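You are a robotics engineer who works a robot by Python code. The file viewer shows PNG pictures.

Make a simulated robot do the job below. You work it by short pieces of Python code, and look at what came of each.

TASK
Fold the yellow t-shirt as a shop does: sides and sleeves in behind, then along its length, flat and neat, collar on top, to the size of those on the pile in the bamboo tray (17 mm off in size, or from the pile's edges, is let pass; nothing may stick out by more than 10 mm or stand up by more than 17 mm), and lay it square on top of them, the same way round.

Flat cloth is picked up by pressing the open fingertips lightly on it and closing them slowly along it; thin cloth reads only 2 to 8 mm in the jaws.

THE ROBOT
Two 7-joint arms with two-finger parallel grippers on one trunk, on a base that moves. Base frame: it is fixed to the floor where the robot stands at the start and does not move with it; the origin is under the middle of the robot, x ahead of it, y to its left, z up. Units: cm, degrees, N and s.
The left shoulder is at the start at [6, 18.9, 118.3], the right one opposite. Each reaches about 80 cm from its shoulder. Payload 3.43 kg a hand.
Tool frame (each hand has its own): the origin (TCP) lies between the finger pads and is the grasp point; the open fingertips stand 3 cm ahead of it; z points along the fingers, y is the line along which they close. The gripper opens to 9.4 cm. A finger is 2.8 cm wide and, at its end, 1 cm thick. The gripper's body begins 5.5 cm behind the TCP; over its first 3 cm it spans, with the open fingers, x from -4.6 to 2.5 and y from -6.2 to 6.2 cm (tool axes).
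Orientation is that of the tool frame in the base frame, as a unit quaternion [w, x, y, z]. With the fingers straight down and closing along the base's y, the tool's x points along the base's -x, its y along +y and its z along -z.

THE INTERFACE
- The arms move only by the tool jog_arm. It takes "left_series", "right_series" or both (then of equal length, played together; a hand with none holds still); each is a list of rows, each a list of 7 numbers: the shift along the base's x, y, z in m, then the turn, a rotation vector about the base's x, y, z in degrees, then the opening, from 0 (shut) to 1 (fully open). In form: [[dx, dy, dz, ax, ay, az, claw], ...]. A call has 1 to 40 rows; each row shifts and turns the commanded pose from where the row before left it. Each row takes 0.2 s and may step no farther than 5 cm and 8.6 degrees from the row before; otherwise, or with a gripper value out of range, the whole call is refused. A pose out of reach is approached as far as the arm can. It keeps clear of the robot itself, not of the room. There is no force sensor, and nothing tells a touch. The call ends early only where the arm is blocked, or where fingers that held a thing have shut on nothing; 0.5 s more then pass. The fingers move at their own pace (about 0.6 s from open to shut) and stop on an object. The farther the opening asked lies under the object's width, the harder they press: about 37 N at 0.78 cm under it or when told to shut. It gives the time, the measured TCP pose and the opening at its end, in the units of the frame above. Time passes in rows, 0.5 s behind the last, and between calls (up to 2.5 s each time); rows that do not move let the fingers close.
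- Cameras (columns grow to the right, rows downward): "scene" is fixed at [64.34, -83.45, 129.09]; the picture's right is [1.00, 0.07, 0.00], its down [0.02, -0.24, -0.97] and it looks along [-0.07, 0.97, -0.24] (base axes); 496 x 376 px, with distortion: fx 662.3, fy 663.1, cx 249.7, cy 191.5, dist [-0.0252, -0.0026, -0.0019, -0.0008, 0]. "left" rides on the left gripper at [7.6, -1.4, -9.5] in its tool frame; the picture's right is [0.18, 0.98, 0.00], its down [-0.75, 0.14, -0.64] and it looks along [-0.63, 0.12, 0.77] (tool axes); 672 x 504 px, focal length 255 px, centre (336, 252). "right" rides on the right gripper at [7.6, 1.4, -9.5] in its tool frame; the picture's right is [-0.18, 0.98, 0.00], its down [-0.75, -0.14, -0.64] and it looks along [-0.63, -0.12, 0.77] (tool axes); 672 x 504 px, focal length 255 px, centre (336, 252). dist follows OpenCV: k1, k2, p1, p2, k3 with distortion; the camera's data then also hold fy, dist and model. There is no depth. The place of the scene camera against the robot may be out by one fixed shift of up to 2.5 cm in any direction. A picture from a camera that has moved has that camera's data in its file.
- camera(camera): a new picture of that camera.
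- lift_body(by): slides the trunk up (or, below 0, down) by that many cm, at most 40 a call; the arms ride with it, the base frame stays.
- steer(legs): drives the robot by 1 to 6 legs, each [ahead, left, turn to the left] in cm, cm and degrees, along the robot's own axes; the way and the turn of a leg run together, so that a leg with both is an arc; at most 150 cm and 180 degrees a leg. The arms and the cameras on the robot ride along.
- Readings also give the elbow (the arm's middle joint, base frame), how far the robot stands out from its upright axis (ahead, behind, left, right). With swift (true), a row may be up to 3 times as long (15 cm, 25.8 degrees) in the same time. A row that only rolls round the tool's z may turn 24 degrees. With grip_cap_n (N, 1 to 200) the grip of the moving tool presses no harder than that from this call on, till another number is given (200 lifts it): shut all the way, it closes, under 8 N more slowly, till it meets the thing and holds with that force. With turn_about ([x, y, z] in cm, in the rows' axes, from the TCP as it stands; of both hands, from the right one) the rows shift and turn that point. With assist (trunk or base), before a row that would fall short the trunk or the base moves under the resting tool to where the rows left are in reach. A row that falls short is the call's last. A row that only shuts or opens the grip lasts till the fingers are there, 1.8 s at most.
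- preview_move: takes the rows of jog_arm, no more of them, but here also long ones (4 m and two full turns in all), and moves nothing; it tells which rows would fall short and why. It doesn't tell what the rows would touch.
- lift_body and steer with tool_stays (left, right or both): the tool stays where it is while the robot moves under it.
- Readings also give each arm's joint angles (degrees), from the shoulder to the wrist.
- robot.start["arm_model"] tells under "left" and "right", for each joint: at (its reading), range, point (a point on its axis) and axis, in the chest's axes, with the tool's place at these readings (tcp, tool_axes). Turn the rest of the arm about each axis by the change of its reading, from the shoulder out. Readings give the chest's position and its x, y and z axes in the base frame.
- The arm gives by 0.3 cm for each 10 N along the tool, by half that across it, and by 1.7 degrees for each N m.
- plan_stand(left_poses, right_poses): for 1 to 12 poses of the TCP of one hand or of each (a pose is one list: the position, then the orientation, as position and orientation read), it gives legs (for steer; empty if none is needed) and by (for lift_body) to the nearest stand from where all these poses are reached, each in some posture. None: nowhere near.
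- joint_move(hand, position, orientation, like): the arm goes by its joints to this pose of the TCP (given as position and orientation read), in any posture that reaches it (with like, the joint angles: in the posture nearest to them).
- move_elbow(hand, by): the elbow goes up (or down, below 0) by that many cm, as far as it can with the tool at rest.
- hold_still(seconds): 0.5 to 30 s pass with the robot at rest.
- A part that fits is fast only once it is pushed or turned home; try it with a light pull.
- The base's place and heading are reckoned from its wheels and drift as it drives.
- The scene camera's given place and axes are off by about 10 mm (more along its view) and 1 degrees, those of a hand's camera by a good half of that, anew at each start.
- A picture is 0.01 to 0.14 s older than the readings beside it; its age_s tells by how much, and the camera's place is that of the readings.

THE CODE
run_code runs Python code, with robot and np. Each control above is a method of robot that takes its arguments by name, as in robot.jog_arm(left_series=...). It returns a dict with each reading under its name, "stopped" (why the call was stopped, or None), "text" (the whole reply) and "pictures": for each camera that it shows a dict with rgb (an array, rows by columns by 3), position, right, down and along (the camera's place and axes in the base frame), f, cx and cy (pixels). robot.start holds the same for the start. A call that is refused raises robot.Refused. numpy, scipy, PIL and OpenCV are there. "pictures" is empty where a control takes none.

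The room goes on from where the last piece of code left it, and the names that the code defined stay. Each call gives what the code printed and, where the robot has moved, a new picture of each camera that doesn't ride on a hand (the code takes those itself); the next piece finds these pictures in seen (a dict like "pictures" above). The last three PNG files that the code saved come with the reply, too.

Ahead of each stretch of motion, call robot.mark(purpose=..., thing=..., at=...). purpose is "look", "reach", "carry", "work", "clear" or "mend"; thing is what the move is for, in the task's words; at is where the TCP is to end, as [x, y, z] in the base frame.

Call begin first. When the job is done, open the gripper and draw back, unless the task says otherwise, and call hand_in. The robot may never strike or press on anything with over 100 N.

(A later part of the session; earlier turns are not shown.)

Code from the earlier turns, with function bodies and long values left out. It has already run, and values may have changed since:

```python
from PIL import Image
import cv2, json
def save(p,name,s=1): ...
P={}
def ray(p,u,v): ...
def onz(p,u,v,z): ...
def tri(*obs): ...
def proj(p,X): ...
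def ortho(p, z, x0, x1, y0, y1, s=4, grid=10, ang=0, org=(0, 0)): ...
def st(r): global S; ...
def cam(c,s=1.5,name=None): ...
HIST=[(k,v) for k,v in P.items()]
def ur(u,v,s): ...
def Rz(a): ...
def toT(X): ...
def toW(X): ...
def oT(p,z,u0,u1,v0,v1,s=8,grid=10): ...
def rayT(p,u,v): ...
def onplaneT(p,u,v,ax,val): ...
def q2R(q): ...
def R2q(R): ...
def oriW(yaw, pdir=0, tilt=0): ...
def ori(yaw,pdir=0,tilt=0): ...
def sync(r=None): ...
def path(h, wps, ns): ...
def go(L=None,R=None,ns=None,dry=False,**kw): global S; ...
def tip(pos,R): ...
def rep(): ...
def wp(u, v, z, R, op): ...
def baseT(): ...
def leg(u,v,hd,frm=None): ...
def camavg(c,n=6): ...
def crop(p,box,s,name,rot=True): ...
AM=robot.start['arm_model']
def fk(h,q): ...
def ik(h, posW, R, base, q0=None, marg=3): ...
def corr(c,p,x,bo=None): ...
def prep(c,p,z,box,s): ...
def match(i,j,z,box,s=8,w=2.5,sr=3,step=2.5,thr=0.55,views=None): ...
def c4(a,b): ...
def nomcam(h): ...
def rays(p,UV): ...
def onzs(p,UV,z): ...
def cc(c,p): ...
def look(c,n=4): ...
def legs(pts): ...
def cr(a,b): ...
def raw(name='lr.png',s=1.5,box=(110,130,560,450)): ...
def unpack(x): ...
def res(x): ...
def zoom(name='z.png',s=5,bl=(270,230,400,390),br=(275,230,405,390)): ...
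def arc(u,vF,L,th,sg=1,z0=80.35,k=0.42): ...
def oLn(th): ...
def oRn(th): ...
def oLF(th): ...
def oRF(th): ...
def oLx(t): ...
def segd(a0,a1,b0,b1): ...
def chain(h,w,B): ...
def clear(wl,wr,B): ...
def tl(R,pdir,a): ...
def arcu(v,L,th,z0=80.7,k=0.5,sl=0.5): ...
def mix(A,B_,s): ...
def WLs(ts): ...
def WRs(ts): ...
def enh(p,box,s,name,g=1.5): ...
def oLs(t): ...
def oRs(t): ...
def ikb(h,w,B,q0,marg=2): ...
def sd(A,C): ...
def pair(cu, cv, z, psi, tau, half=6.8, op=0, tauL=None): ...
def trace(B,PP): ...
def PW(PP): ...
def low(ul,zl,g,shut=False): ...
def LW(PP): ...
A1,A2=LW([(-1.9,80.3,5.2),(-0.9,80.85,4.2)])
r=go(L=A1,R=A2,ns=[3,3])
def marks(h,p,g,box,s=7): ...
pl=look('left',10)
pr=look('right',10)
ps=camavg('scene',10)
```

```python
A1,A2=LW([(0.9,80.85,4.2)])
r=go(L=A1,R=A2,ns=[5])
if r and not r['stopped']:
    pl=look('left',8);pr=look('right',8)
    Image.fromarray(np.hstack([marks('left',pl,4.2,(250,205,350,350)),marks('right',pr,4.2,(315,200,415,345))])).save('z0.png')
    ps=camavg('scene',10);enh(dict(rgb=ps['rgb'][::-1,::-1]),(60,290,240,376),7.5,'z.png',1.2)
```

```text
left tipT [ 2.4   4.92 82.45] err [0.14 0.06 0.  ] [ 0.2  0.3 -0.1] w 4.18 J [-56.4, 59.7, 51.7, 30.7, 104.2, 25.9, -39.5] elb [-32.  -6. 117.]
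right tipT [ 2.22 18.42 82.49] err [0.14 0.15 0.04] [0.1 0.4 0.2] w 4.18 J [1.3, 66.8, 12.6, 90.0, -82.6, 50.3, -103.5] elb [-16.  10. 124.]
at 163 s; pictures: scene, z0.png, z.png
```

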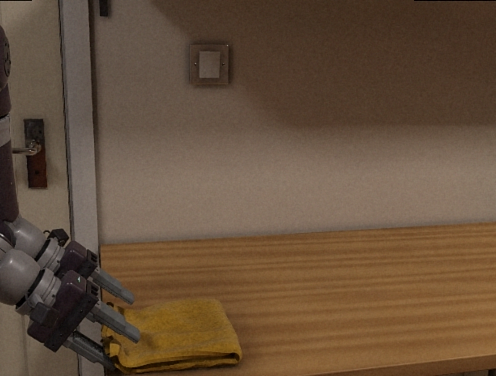

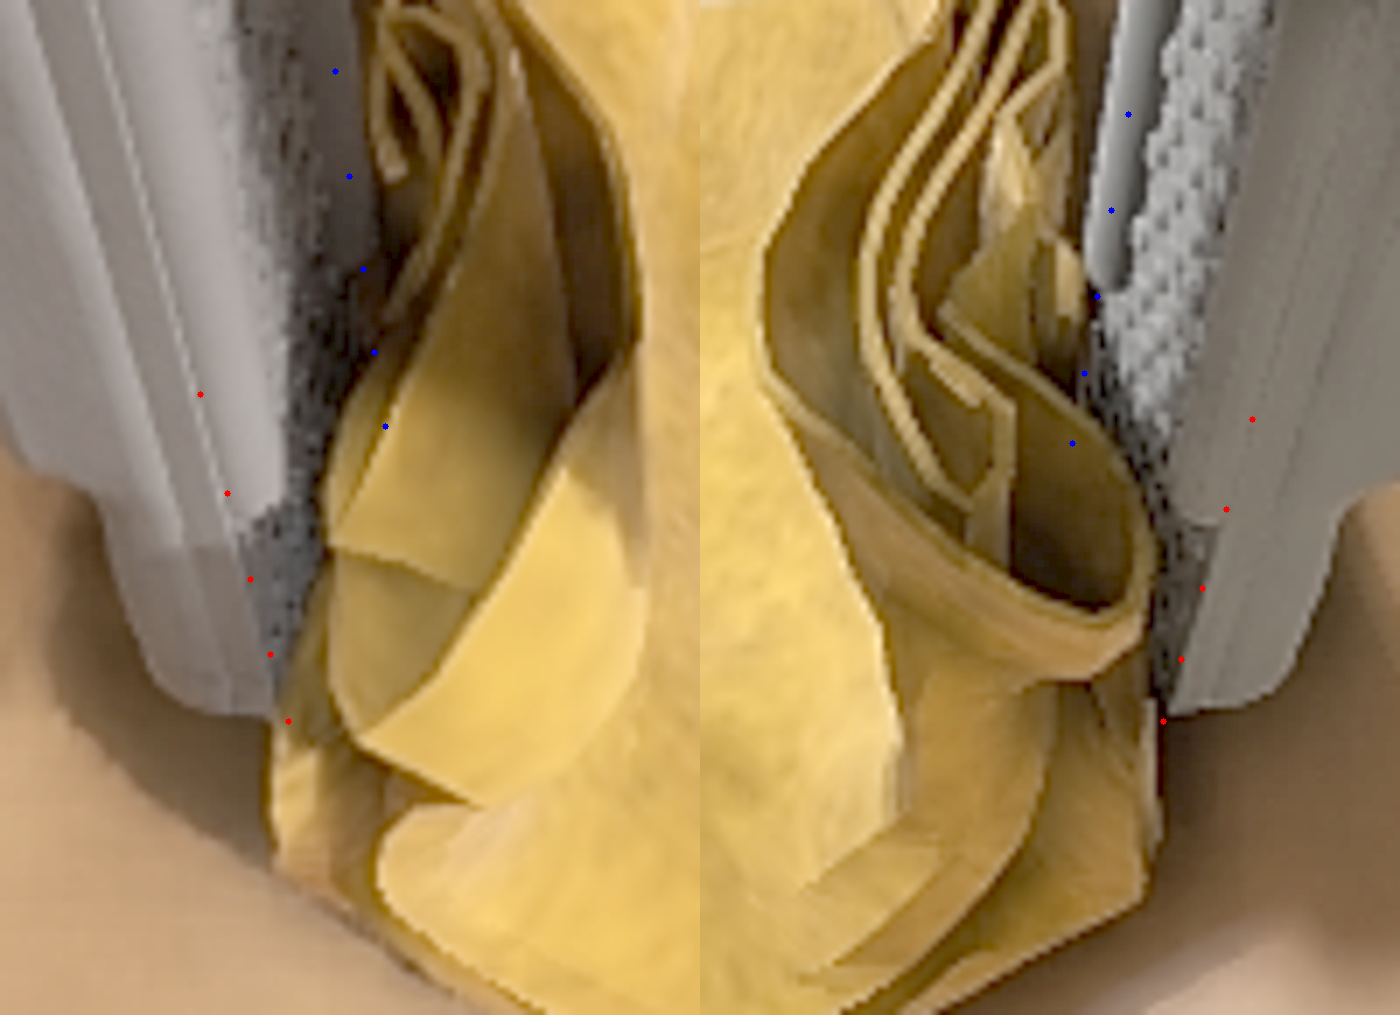

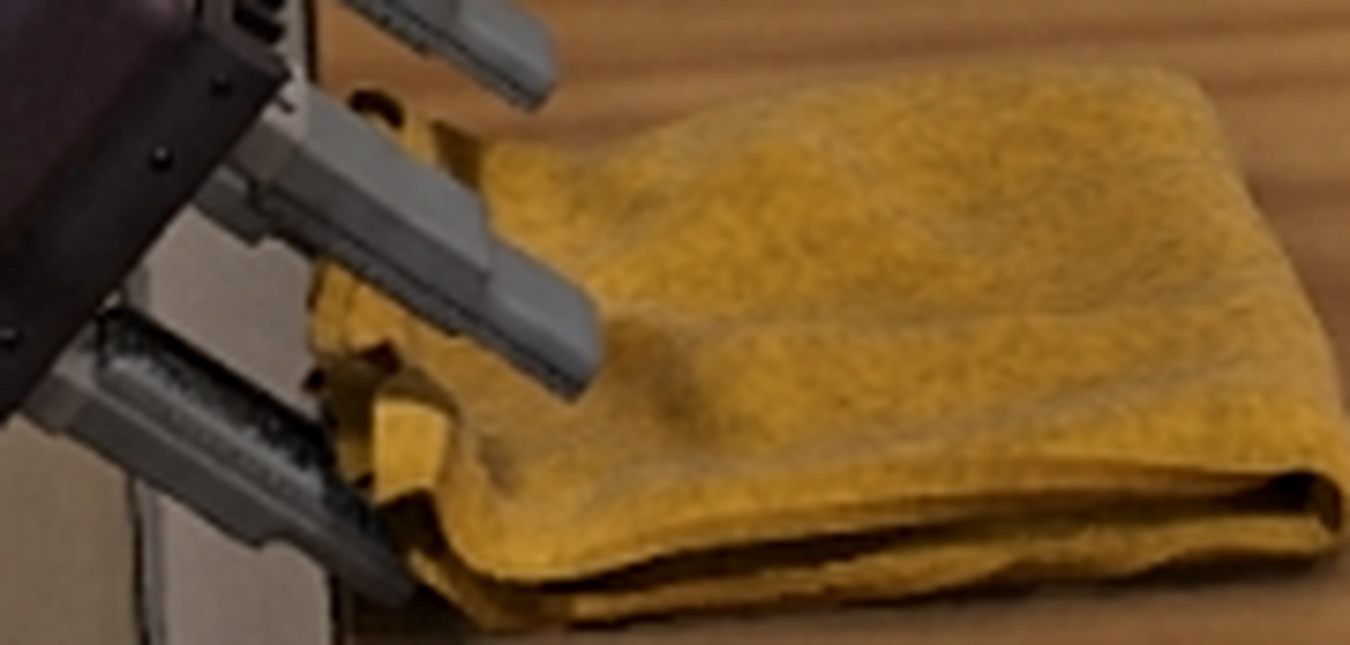

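```python
rep()
```

```text
left tipT [ 2.4   4.92 82.45] err [0.14 0.06 0.  ] [ 0.2  0.3 -0.1] w 4.18 J [-56.4, 59.7, 51.7, 30.7, 104.2, 25.9, -39.5] elb [-32.  -6. 117.]
right tipT [ 2.22 18.42 82.49] err [0.14 0.15 0.04] [0.1 0.4 0.2] w 4.18 J [1.3, 66.8, 12.6, 90.0, -82.6, 50.3, -103.5] elb [-16.  10. 124.]
at 163 s; pictures: none, as the robot has not moved
```

```python
pl=look('left',4);pr=look('right',4);ps=camavg('scene',6)
raw('lr.png',1.5)
zoom('z.png',5)
Image.fromarray(ps['rgb']).resize((1488,1128),Image.BICUBIC).save('sc.png')
```

```text
at 163 s; pictures: lr.png, z.png, sc.png
```

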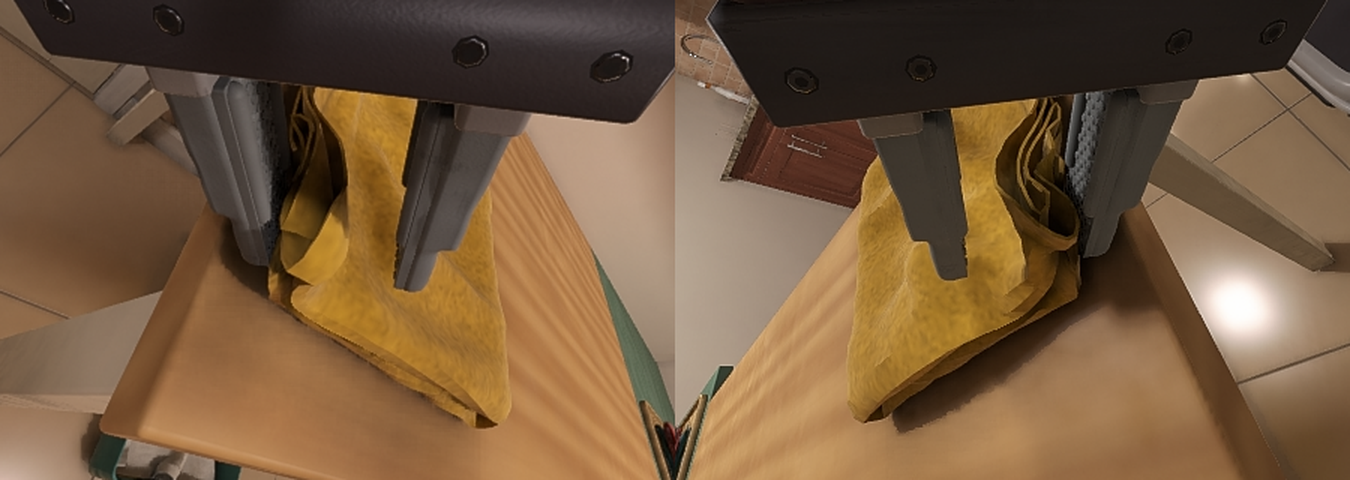

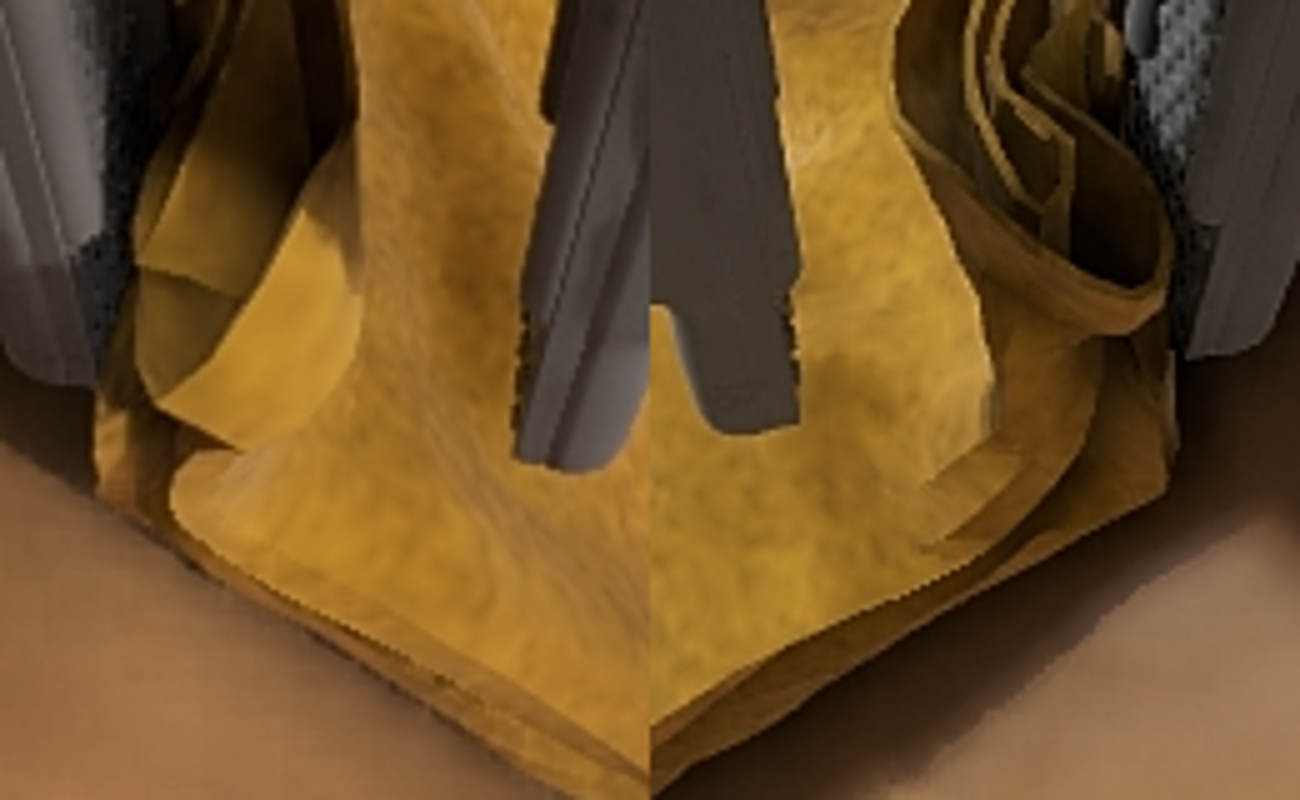

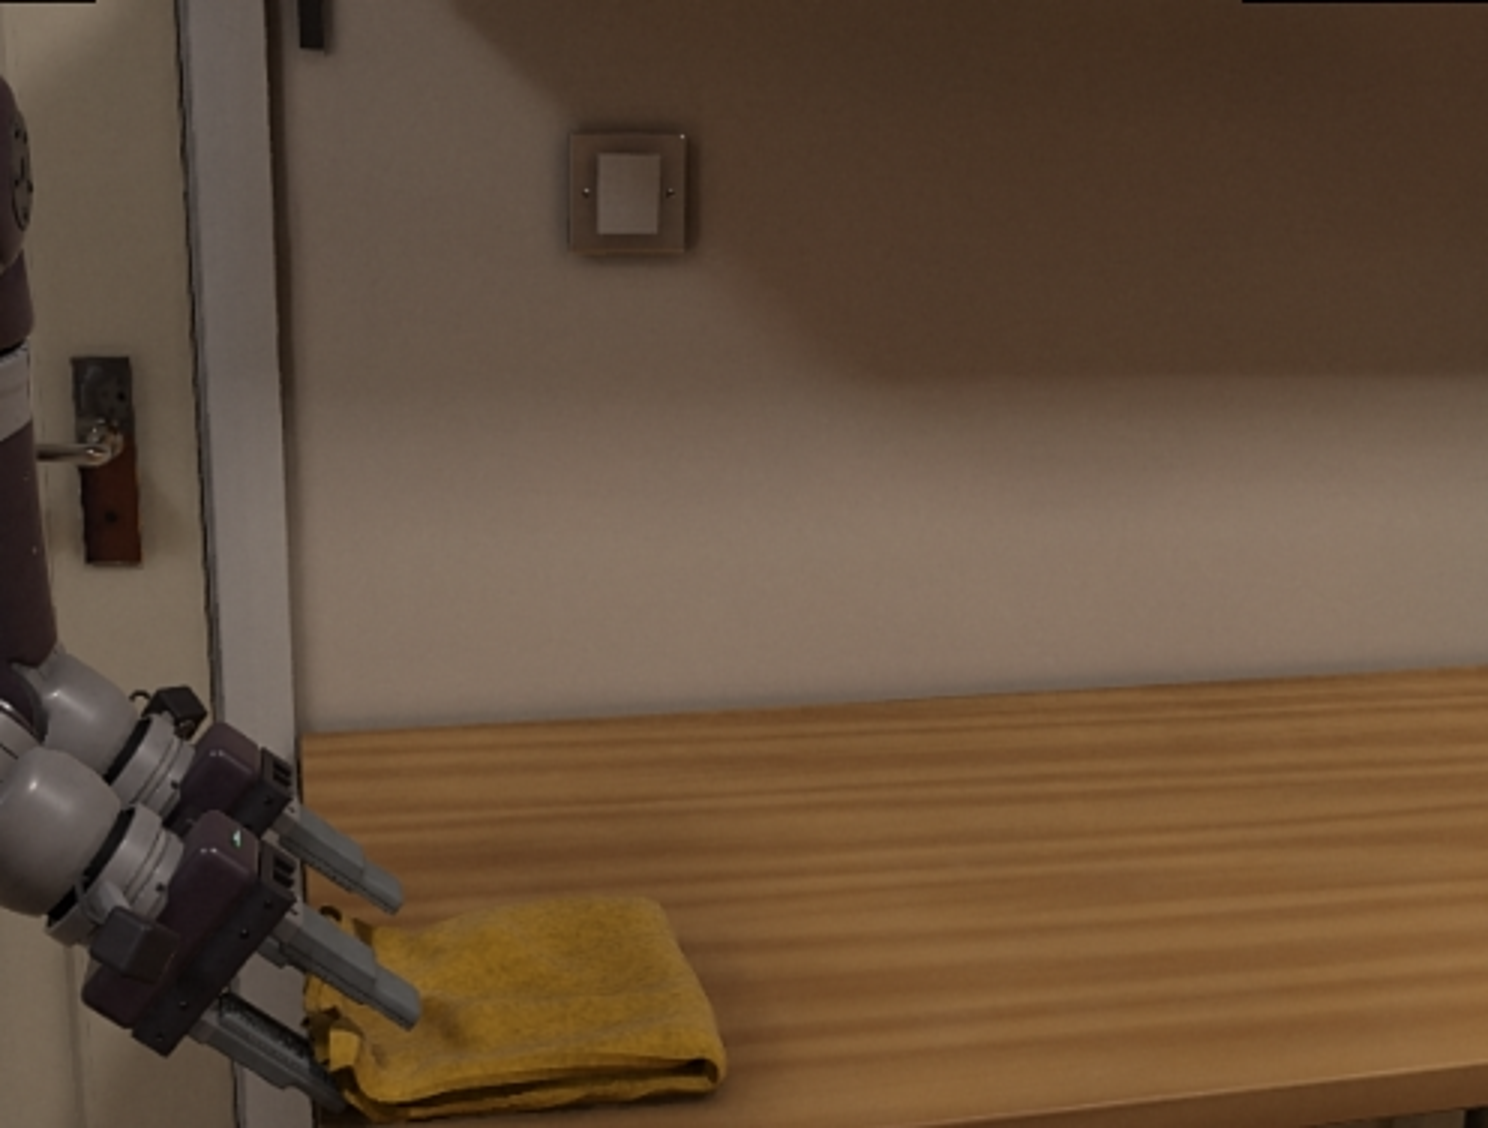

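```python
robot.mark(purpose='reach',thing='collar edge of the folded yellow t-shirt',at=[float(x) for x in low(0.9,80.85,0.7,True)[0][0]])
L,R=LW([(0.9,80.85,1.8),(0.9,80.85,0.7,True),(0.9,80.85,0.7,True)])
r=go(L,R,ns=[5,4,2])
pl=look('left',3);pr=look('right',3)
raw('lr.png',1.5);zoom('z.png',5)
```

```text
left tipT [ 1.24  4.89 81.15] err [0.12 0.03 0.04] [-0.2  0.2 -0. ] w 0.72 J [-55.5, 60.4, 54.0, 29.2, 105.8, 26.9, -41.8] elb [-32.  -6. 116.]
right tipT [ 1.08 18.35 81.28] err [0.13 0.11 0.16] [-0.3 -0.  -0. ] w 0.7 J [-0.5, 69.3, 12.5, 87.9, -80.6, 51.0, -103.7] elb [-17.  10. 123.]
at 170 s; pictures: scene, lr.png, z.png
```

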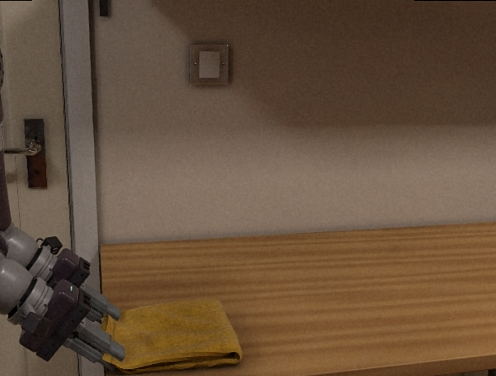

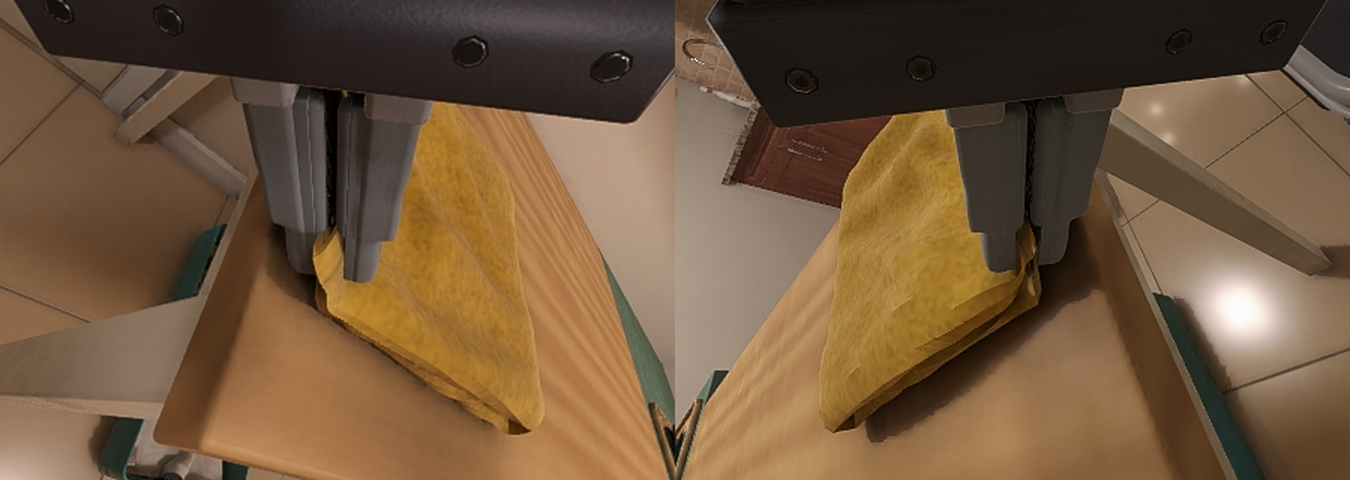

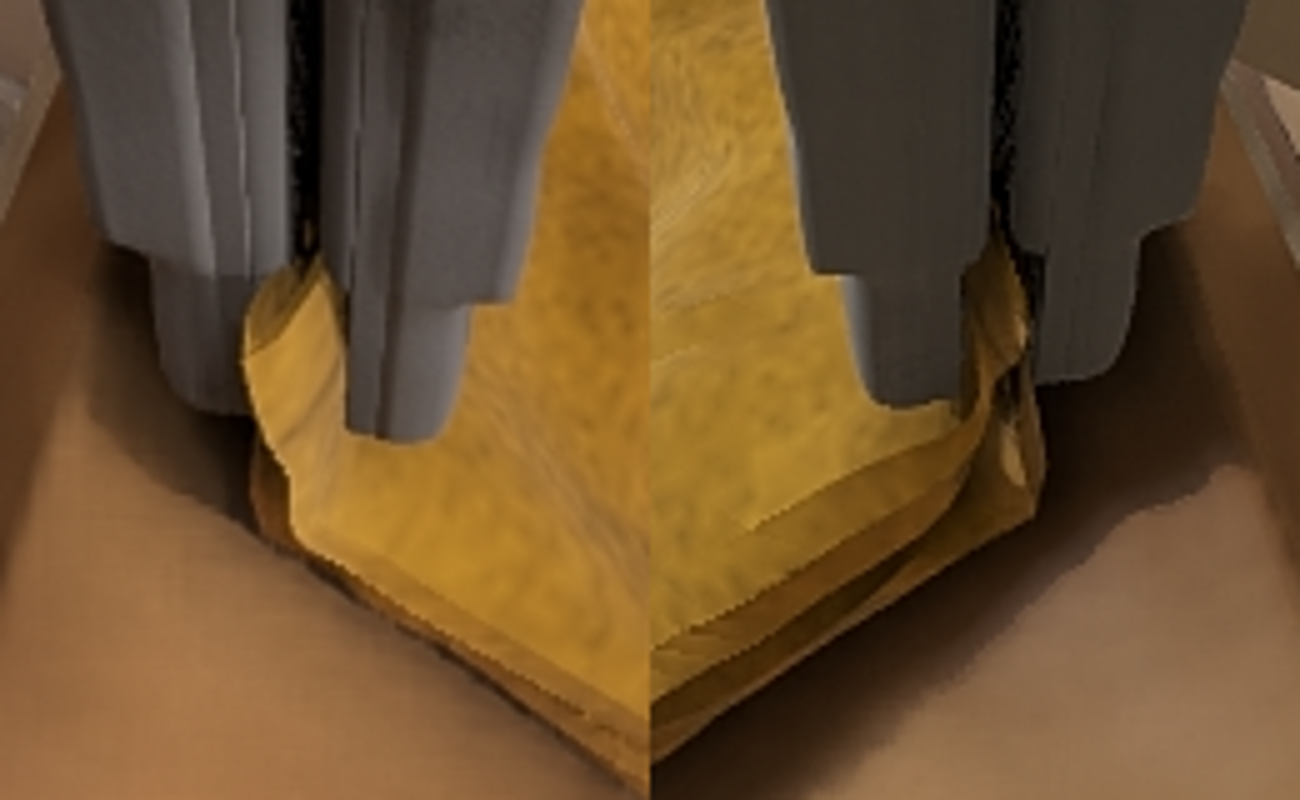

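```python
def pair2(cu,cv,z,psi,tau,tauL=None,half=6.7,op=0,skew=0.0):
    n=np.array([-np.sin(np.radians(psi)),np.cos(np.radians(psi))]);f=np.array([np.cos(np.radians(psi)),np.sin(np.radians(psi))]);c=np.array([cu,cv])
    return wp(*(c-half*n+skew*f),z,ori(90+psi,psi,tau if tauL is None else tauL),op),wp(*(c+half*n-skew*f),z,ori(270+psi,psi,tau),op)
def PW2(PP):
    W=[pair2(*p) for p in PP];return [w[0] for w in W],[w[1] for w in W]
robot.mark(purpose='carry',thing='folded yellow t-shirt',at=[float(x) for x in toW([112,3,88])])
L,R=PW2([(2.0,11.6,87.0,0,48,50,6.7,0,0.1)])
r=go(L,R,ns=[6])
pl=look('left',3);pr=look('right',3);ps=camavg('scene',5)
raw('lr.png',1.5);zoom('z.png',5)
crop(ps,(40,230,280,376),5,'sc.png',rot=False)
```

```text
left tipT [ 2.22  4.91 87.05] err [0.12 0.05 0.06] [-0.2  0.2 -0. ] w 0.72 J [-56.2, 49.7, 53.9, 37.3, 101.2, 25.9, -36.1] elb [-32.  -6. 121.]
right tipT [ 2.1  18.32 87.12] err [0.19 0.09 0.12] [ 0.   0.2 -0.1] w 0.67 J [1.9, 58.0, 12.1, 96.3, -79.6, 48.9, -108.0] elb [-16.   8. 129.]
at 172 s; pictures: scene, lr.png, z.png, sc.png
```

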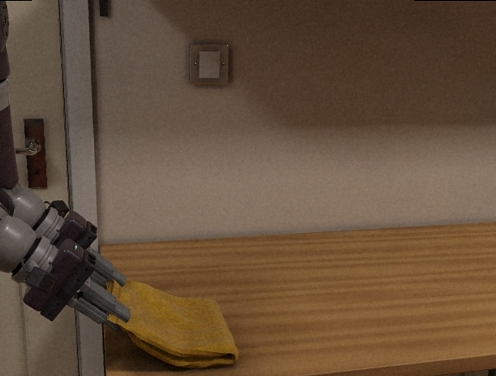

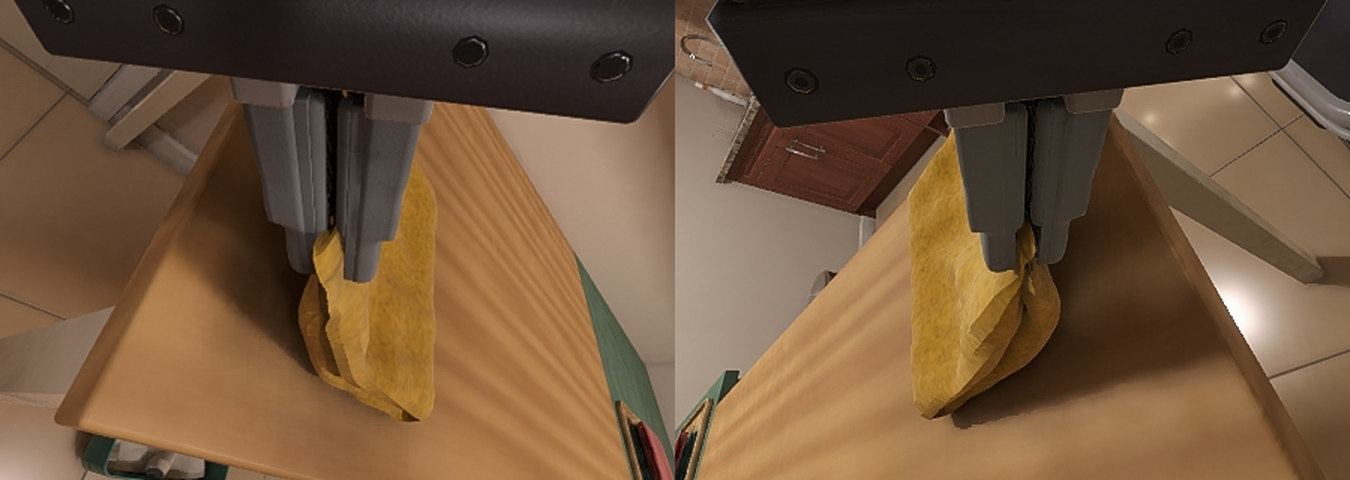

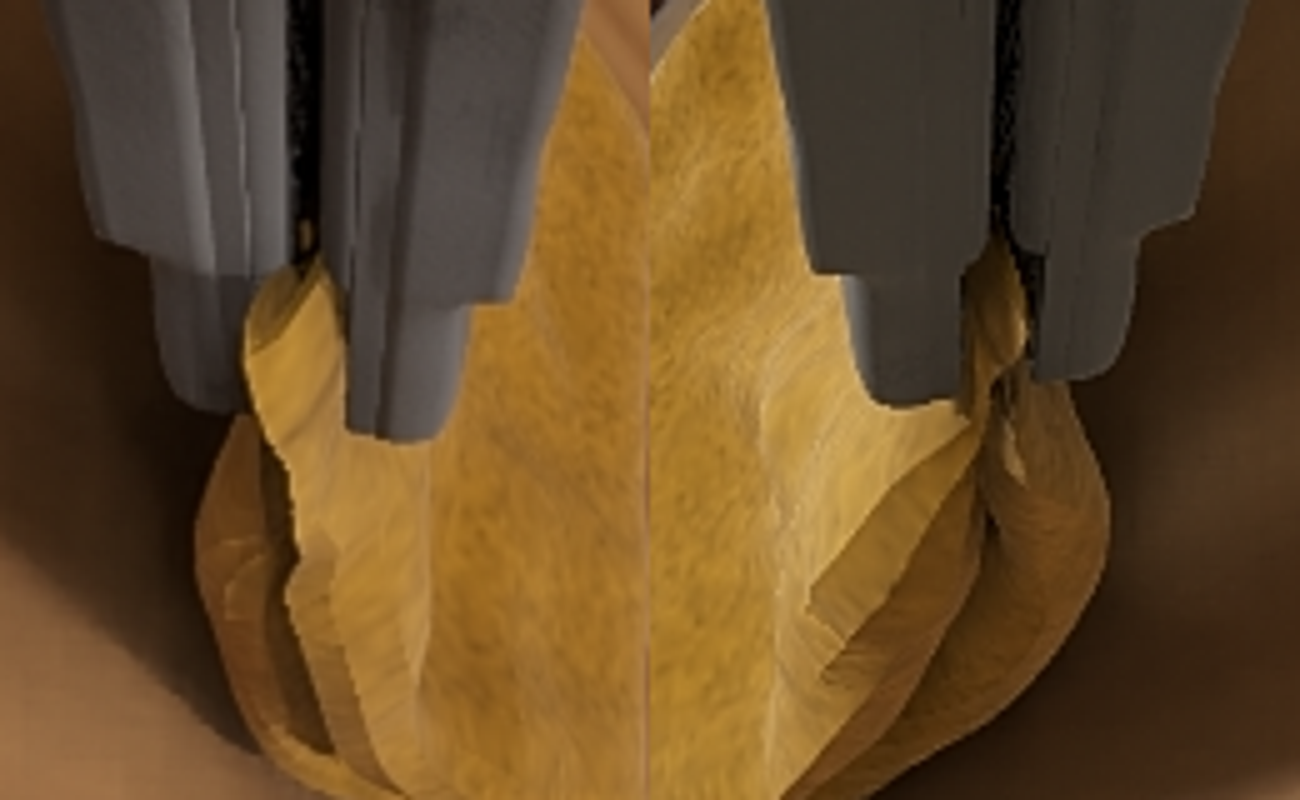

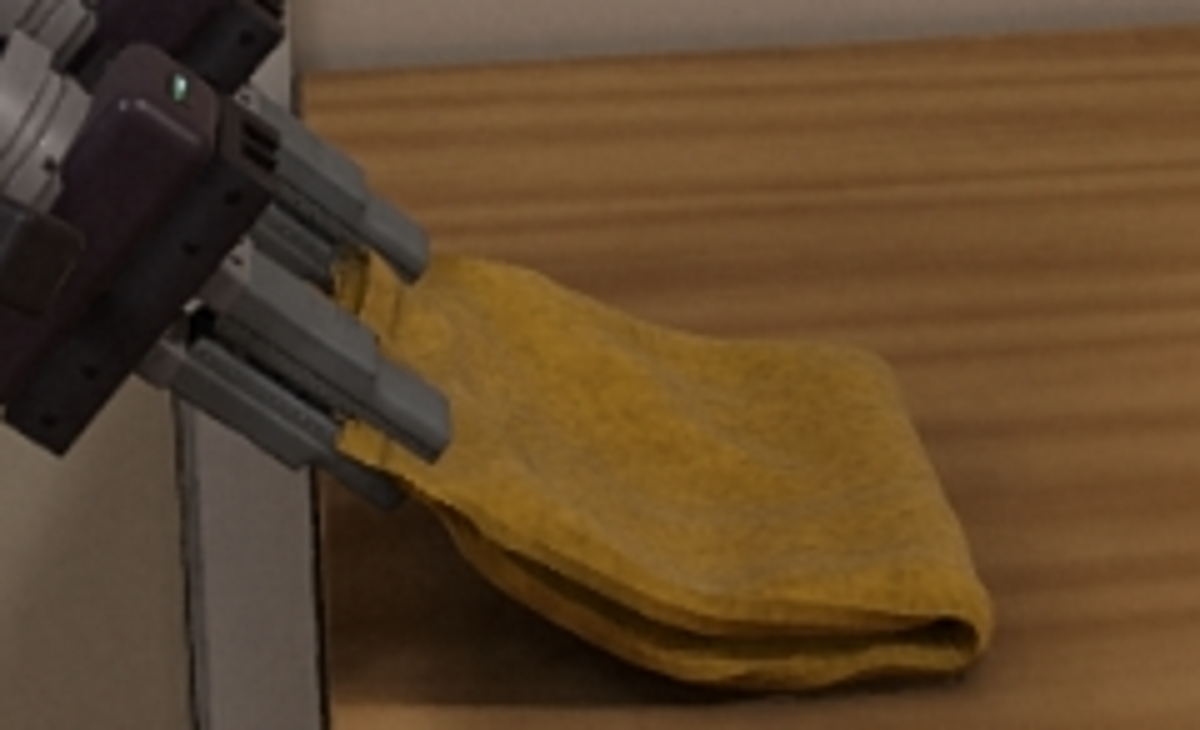

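```python
(bu,bv),bh=baseT();B=(bu,bv,bh,118.0);print(B)
def trace2(B,PP,sub=2,verbose=True):
    ql=S['left_joint angles'];qr=S['right_joint angles'];out=[]
    PP=np.array(PP,float);Q=[PP[0]]
    for i in range(len(PP)-1):
        for k in range(1,sub+1):Q.append(PP[i]+(PP[i+1]-PP[i])*k/sub)
    for p in Q:
        wl,wr=pair2(*p);el,ql,A=ikb('left',wl,B,ql);er,qr,C=ikb('right',wr,B,qr)
        out.append((el,er,sd(A,C)))
        if verbose:print('  ',p.round(0).tolist(),round(el,2),round(er,2),round(sd(A,C),1),ql.round(0).astype(int).tolist(),qr.round(0).astype(int).tolist())
    return np.array(out)
PP=[(2,11.6,87,0,48,50),(2,11.6,96,0,38,48),(0,11.6,103,0,28,42),(-8,12,105,-15,18,32),(-18,13,106,-45,6,18),(-28,14,106,-75,0,6),(-35,14,106,-90,0,0)]
trace2(B,PP);
```

```text
(np.float64(-35.4), np.float64(-27.1), 90.3, 118.0)
   [2.0, 12.0, 87.0, 0.0, 48.0, 50.0] 0.0 0.0 13.2 [-56, 50, 54, 37, 102, 26, -37] [2, 59, 12, 96, -79, 49, -108]
   [2.0, 12.0, 92.0, 0.0, 43.0, 49.0] 0.0 0.0 13.4 [-56, 42, 52, 45, 96, 25, -31] [4, 50, 10, 102, -74, 45, -116]
   [2.0, 12.0, 96.0, 0.0, 38.0, 48.0] 0.0 0.0 13.5 [-56, 37, 46, 53, 89, 25, -23] [6, 43, 6, 106, -66, 42, -129]
   [1.0, 12.0, 100.0, 0.0, 33.0, 45.0] 0.0 0.0 13.4 [-56, 34, 39, 62, 77, 24, -12] [7, 38, 3, 108, -55, 42, -141]
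   [0.0, 12.0, 103.0, 0.0, 28.0, 42.0] 0.0 0.0 13.3 [-56, 32, 30, 69, 64, 25, 2] [8, 33, -1, 109, -43, 43, -155]
   [-4.0, 12.0, 104.0, -8.0, 23.0, 37.0] 0.0 0.0 12.8 [-52, 28, 29, 75, 53, 33, 2] [6, 34, -3, 106, -32, 48, -156]
   [-8.0, 12.0, 105.0, -15.0, 18.0, 32.0] 0.0 0.0 12.7 [-48, 25, 27, 78, 44, 41, 1] [5, 33, -4, 104, -23, 52, -154]
   [-13.0, 12.0, 106.0, -30.0, 12.0, 25.0] 0.0 0.56 12.9 [-42, 23, 26, 79, 32, 52, -8] [4, 36, -12, 108, -13, 53, -145]
   [-18.0, 13.0, 106.0, -45.0, 6.0, 18.0] 0.65 0.0 13.5 [-38, 39, -12, 104, 22, 53, -22] [2, 34, -13, 110, -6, 53, -134]
   [-23.0, 14.0, 106.0, -60.0, 3.0, 12.0] 1.02 0.0 13.5 [-33, 36, -12, 108, 13, 53, -35] [-2, 32, -12, 114, -2, 50, -117]
   [-28.0, 14.0, 106.0, -75.0, 0.0, 6.0] 0.07 0.0 13.4 [-28, 34, -12, 110, 5, 53, -50] [-8, 29, -12, 118, 0, 45, -97]
   [-32.0, 14.0, 106.0, -82.0, 0.0, 3.0] 0.0 0.0 13.4 [-24, 31, -12, 113, 2, 50, -60] [-13, 28, -11, 118, 0, 45, -84]
   [-35.0, 14.0, 106.0, -90.0, 0.0, 0.0] 0.0 0.0 13.4 [-20, 29, -11, 117, 0, 45, -71] [-18, 28, -11, 118, 0, 45, -71]
at 172 s; pictures: none, as the robot has not moved
```

```python
print(AM['left']['range'],AM['right']['range'])
B2=(bu,bv,bh,130.0)
PP=[(2,11.6,99,0,48,50),(0,11.6,104,0,32,42),(-8,12,106,-15,20,32),(-18,13,106.5,-45,6,16),(-28,14,107,-75,0,5),(-35,14,107,-90,0,0)]
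trace2(B2,PP);
print()
PP=[(2,11.6,87,0,48,50),(2,11.6,96,0,40,48),(0,11.6,102,0,30,42),(-8,13,103,-15,18,30),(-18,15,103,-45,0,8),(-28,16,103,-75,-10,-6),(-35,16,103,-90,-15,-15)]
trace2(B,PP);
```

```text
[[-129.0, 129.0], [-18.0, 155.0], [-26.0, 95.0], [2.0, 147.0], [-164.0, 164.0], [-115.0, 55.0], [-172.0, 172.0]] [[-129.0, 129.0], [-18.0, 155.0], [-26.0, 95.0], [2.0, 147.0], [-164.0, 164.0], [-115.0, 55.0], [-172.0, 172.0]]
   [2.0, 12.0, 99.0, 0.0, 48.0, 50.0] 0.0 0.0 13.2 [-56, 50, 54, 37, 102, 26, -37] [2, 59, 12, 96, -79, 49, -108]
   [1.0, 12.0, 102.0, 0.0, 40.0, 46.0] 0.0 0.0 13.4 [-56, 45, 50, 47, 94, 24, -29] [4, 52, 10, 101, -73, 42, -116]
   [0.0, 12.0, 104.0, 0.0, 32.0, 42.0] 0.0 0.0 13.3 [-56, 42, 42, 56, 83, 22, -19] [6, 46, 7, 105, -63, 36, -129]
   [-4.0, 12.0, 105.0, -8.0, 26.0, 37.0] 0.0 0.0 13.5 [-52, 37, 39, 65, 69, 28, -17] [5, 46, 4, 104, -46, 38, -137]
   [-8.0, 12.0, 106.0, -15.0, 20.0, 32.0] 0.0 0.0 13.5 [-48, 34, 37, 71, 57, 33, -15] [4, 45, 2, 103, -32, 39, -142]
   [-13.0, 12.0, 106.0, -30.0, 13.0, 24.0] 0.0 0.0 13.5 [-42, 32, 35, 74, 38, 40, -18] [3, 44, 1, 103, -18, 40, -138]
   [-18.0, 13.0, 106.0, -45.0, 6.0, 16.0] 0.0 0.0 13.5 [-39, 30, 34, 77, 23, 44, -24] [2, 41, 2, 107, -8, 35, -131]
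   [-23.0, 14.0, 107.0, -60.0, 3.0, 10.0] 0.0 0.0 13.5 [-34, 26, 35, 80, 14, 44, -37] [-2, 38, 3, 110, -3, 32, -116]
   [-28.0, 14.0, 107.0, -75.0, 0.0, 5.0] 0.0 0.0 13.4 [-29, 22, 37, 84, 5, 41, -51] [-8, 35, 4, 114, 0, 27, -97]
   [-32.0, 14.0, 107.0, -82.0, 0.0, 2.0] 0.0 0.0 13.4 [-25, 19, 39, 87, 2, 37, -60] [-13, 35, 4, 115, 0, 26, -84]
   [-35.0, 14.0, 107.0, -90.0, 0.0, 0.0] 0.0 0.0 13.4 [-20, 16, 40, 90, 0, 34, -71] [-18, 35, 4, 114, 0, 27, -71]

   [2.0, 12.0, 87.0, 0.0, 48.0, 50.0] 0.0 0.0 13.2 [-56, 50, 54, 37, 102, 26, -37] [2, 59, 12, 96, -79, 49, -108]
   [2.0, 12.0, 92.0, 0.0, 44.0, 49.0] 0.0 0.0 13.3 [-56, 42, 52, 45, 96, 25, -31] [3, 50, 10, 102, -75, 46, -116]
   [2.0, 12.0, 96.0, 0.0, 40.0, 48.0] 0.0 0.0 13.2 [-56, 37, 46, 53, 89, 25, -23] [5, 43, 7, 106, -67, 44, -126]
   [1.0, 12.0, 99.0, 0.0, 35.0, 45.0] 0.0 0.0 13.2 [-56, 34, 39, 62, 78, 24, -13] [6, 38, 4, 108, -58, 42, -137]
   [0.0, 12.0, 102.0, 0.0, 30.0, 42.0] 0.0 0.0 13.1 [-56, 33, 32, 69, 66, 24, 0] [7, 34, 1, 109, -47, 43, -150]
   [-4.0, 12.0, 102.0, -8.0, 24.0, 36.0] 0.0 0.0 12.5 [-51, 30, 29, 73, 52, 33, 2] [6, 36, -2, 105, -34, 47, -153]
   [-8.0, 13.0, 103.0, -15.0, 18.0, 30.0] 0.0 0.0 12.3 [-47, 28, 27, 76, 41, 40, 2] [5, 37, -3, 102, -23, 51, -153]
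   [-13.0, 14.0, 103.0, -30.0, 9.0, 19.0] 0.0 0.0 12.2 [-43, 28, 24, 76, 24, 50, -2] [5, 36, -4, 101, -11, 51, -148]
   [-18.0, 15.0, 103.0, -45.0, 0.0, 8.0] 0.0 0.0 12.7 [-41, 26, 22, 80, 10, 53, -10] [5, 33, -3, 106, 0, 44, -139]
   [-23.0, 16.0, 103.0, -60.0, -5.0, 1.0] 0.0 0.0 13.3 [-37, 21, 24, 86, 1, 50, -24] [1, 28, -1, 112, 4, 37, -124]
   [-28.0, 16.0, 103.0, -75.0, -10.0, -6.0] 0.0 0.0 13.4 [-32, 15, 27, 93, -6, 41, -39] [-6, 24, 0, 119, 3, 27, -101]
   [-32.0, 16.0, 103.0, -82.0, -12.0, -10.0] 0.0 0.0 13.4 [-28, 10, 30, 98, -11, 34, -47] [-13, 22, 1, 121, -3, 23, -81]
   [-35.0, 16.0, 103.0, -90.0, -15.0, -15.0] 0.0 0.0 13.4 [-22, 5, 32, 104, -13, 26, -57] [-21, 20, 3, 122, -15, 21, -56]
at 172 s; pictures: none, as the robot has not moved
```

```python
r=robot.lift_body(by=12);st(r);sync();rep()
L,R=PW2([(0,11.6,104,0,32,42)])
r=go(L,R,ns=[6])
pl=look('left',3);pr=look('right',3);ps=camavg('scene',5)
raw('lr.png',1.5)
crop(ps,(20,120,280,376),4,'sc.png',rot=False)
```

```text
{'stopped': None, 't': 174.2, 'left_position': [37.74, -2.55, 100.93], 'left_orientation': [-0.339, 0.734, -0.534, 0.248], 'left_gripper_width': 0.72, 'right_position': [33.54, 10.2, 101.04], 'right_orientation': [0.239, 0.538, 0.739, 0.327], 'right_gripper_width': 0.67, 'robot x, y, heading': [14.0, -44.04, 108.3], 'chest position': [14.06, -43.79, 130.35]}
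left tipT [ 2.27  4.99 98.99] err [0. 0. 0.] [0. 0. 0.] w 0.72 J [-56.2, 50.7, 53.3, 37.2, 101.8, 25.9, -36.7] elb [-32.  -6. 133.]
right tipT [ 2.15 18.41 99.02] err [0. 0. 0.] [0. 0. 0.] w 0.67 J [1.9, 62.1, 5.7, 99.6, -80.4, 48.7, -106.8] elb [-16.   9. 141.]
left tipT [ -0.07   4.95 104.05] err [-0.1   0.02  0.04] [ 0.1 -0.3  0.1] w 0.72 J [-56.1, 40.8, 44.2, 55.9, 85.2, 22.1, -21.4] elb [-32.  -6. 140.]
right tipT [ -0.03  18.31 103.99] err [-0.03 -0.01 -0.01] [ 0.  -0.1  0.3] w 0.67 J [5.9, 49.2, 1.5, 108.5, -65.1, 35.8, -126.8] elb [-14.   5. 148.]
at 177 s; pictures: scene, lr.png, sc.png
```

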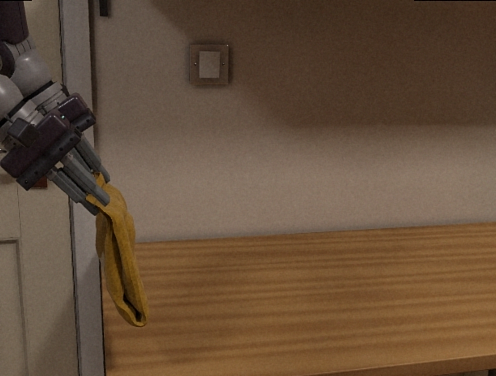

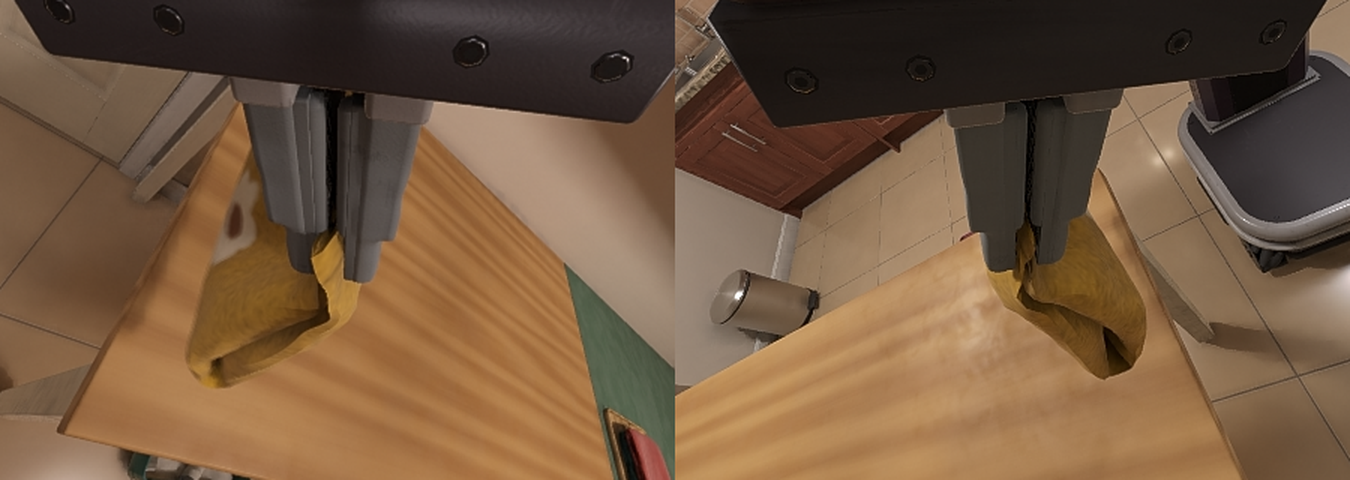

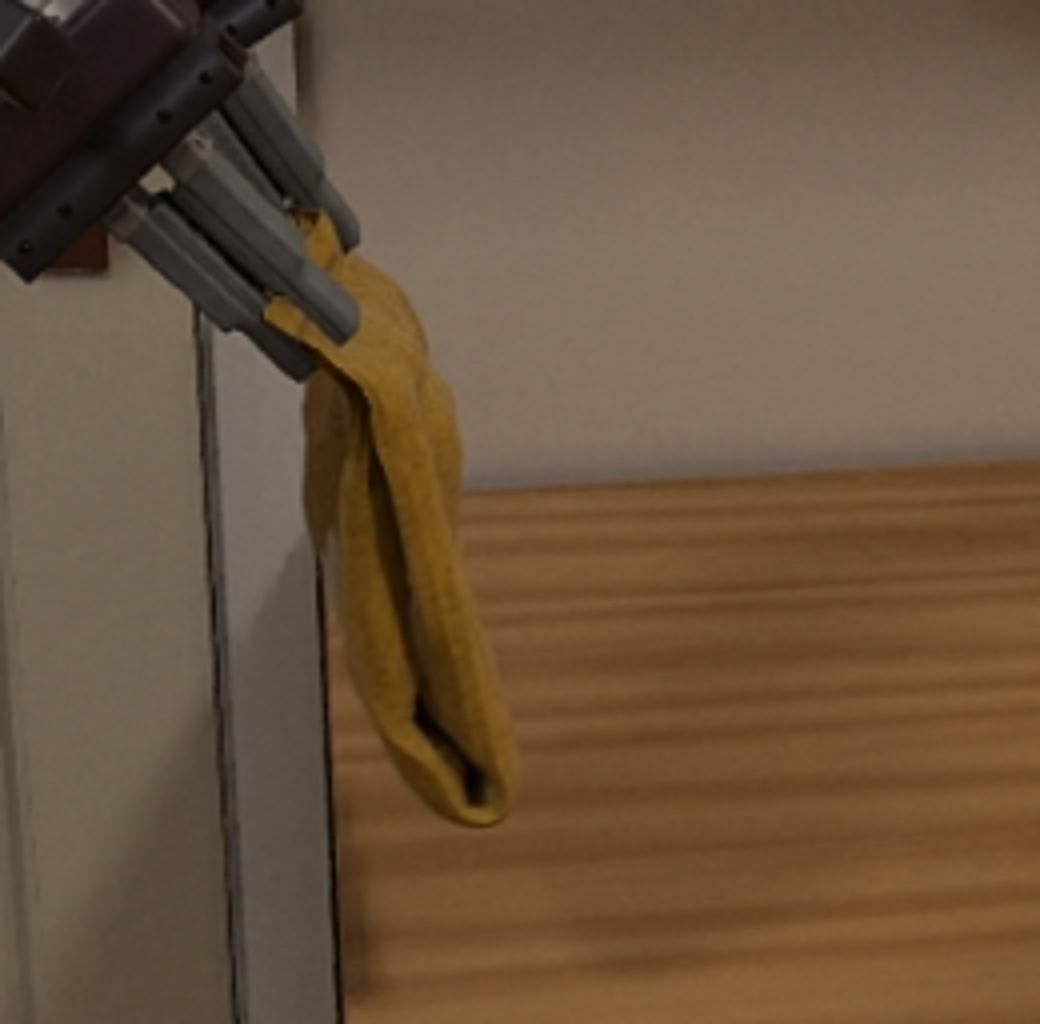

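```python
cands=[]
for i,(c,p) in enumerate(HIST):
    if c=='scene':continue
    pts=np.array([[64.34,-83.45,z] for z in (0,40,80,129)])
    d=pts-np.array(p['position']);zz=d@np.array(p['along'])
    uv=proj(p,pts);ok=(zz>5)&(uv[:,0]>0)&(uv[:,0]<672)&(uv[:,1]>0)&(uv[:,1]<504)
    if ok.sum()>=2:cands.append((i,c,ok.astype(int).tolist(),uv.round(0).tolist()))
for c in cands[-14:]:print(c)
print(len(cands),len(HIST))
Image.fromarray(P['right']['rgb']).rotate(180).resize((1344,1008),Image.BICUBIC).save('r.png')
```

```text
(91, 'right', [1, 1, 1, 0], [[349.0, 301.0], [356.0, 372.0], [368.0, 502.0], [412.0, 953.0]])
(93, 'right', [1, 1, 0, 0], [[360.0, 302.0], [368.0, 374.0], [381.0, 508.0], [430.0, 983.0]])
(95, 'right', [1, 1, 0, 0], [[371.0, 308.0], [381.0, 382.0], [400.0, 521.0], [473.0, 1062.0]])
(97, 'right', [1, 1, 0, 0], [[379.0, 323.0], [391.0, 398.0], [415.0, 546.0], [525.0, 1246.0]])
(99, 'right', [1, 1, 1, 0], [[255.0, 339.0], [309.0, 388.0], [394.0, 464.0], [600.0, 649.0]])
(102, 'right', [1, 1, 1, 0], [[250.0, 352.0], [306.0, 407.0], [398.0, 497.0], [634.0, 728.0]])
(105, 'right', [1, 1, 1, 0], [[248.0, 347.0], [304.0, 400.0], [392.0, 485.0], [614.0, 699.0]])
(107, 'right', [1, 1, 1, 0], [[247.0, 349.0], [302.0, 402.0], [390.0, 487.0], [612.0, 703.0]])
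(109, 'right', [1, 1, 1, 0], [[247.0, 349.0], [302.0, 402.0], [390.0, 487.0], [612.0, 703.0]])
(112, 'right', [1, 1, 1, 0], [[244.0, 352.0], [298.0, 406.0], [386.0, 494.0], [611.0, 717.0]])
(115, 'right', [1, 1, 1, 0], [[244.0, 352.0], [298.0, 406.0], [386.0, 494.0], [611.0, 717.0]])
(118, 'right', [1, 1, 1, 0], [[245.0, 350.0], [301.0, 403.0], [390.0, 489.0], [614.0, 705.0]])
(120, 'right', [1, 1, 1, 0], [[244.0, 341.0], [294.0, 393.0], [374.0, 477.0], [576.0, 688.0]])
(123, 'right', [1, 1, 1, 0], [[274.0, 292.0], [304.0, 340.0], [351.0, 418.0], [472.0, 616.0]])
32 125
at 177 s; pictures: r.png
```

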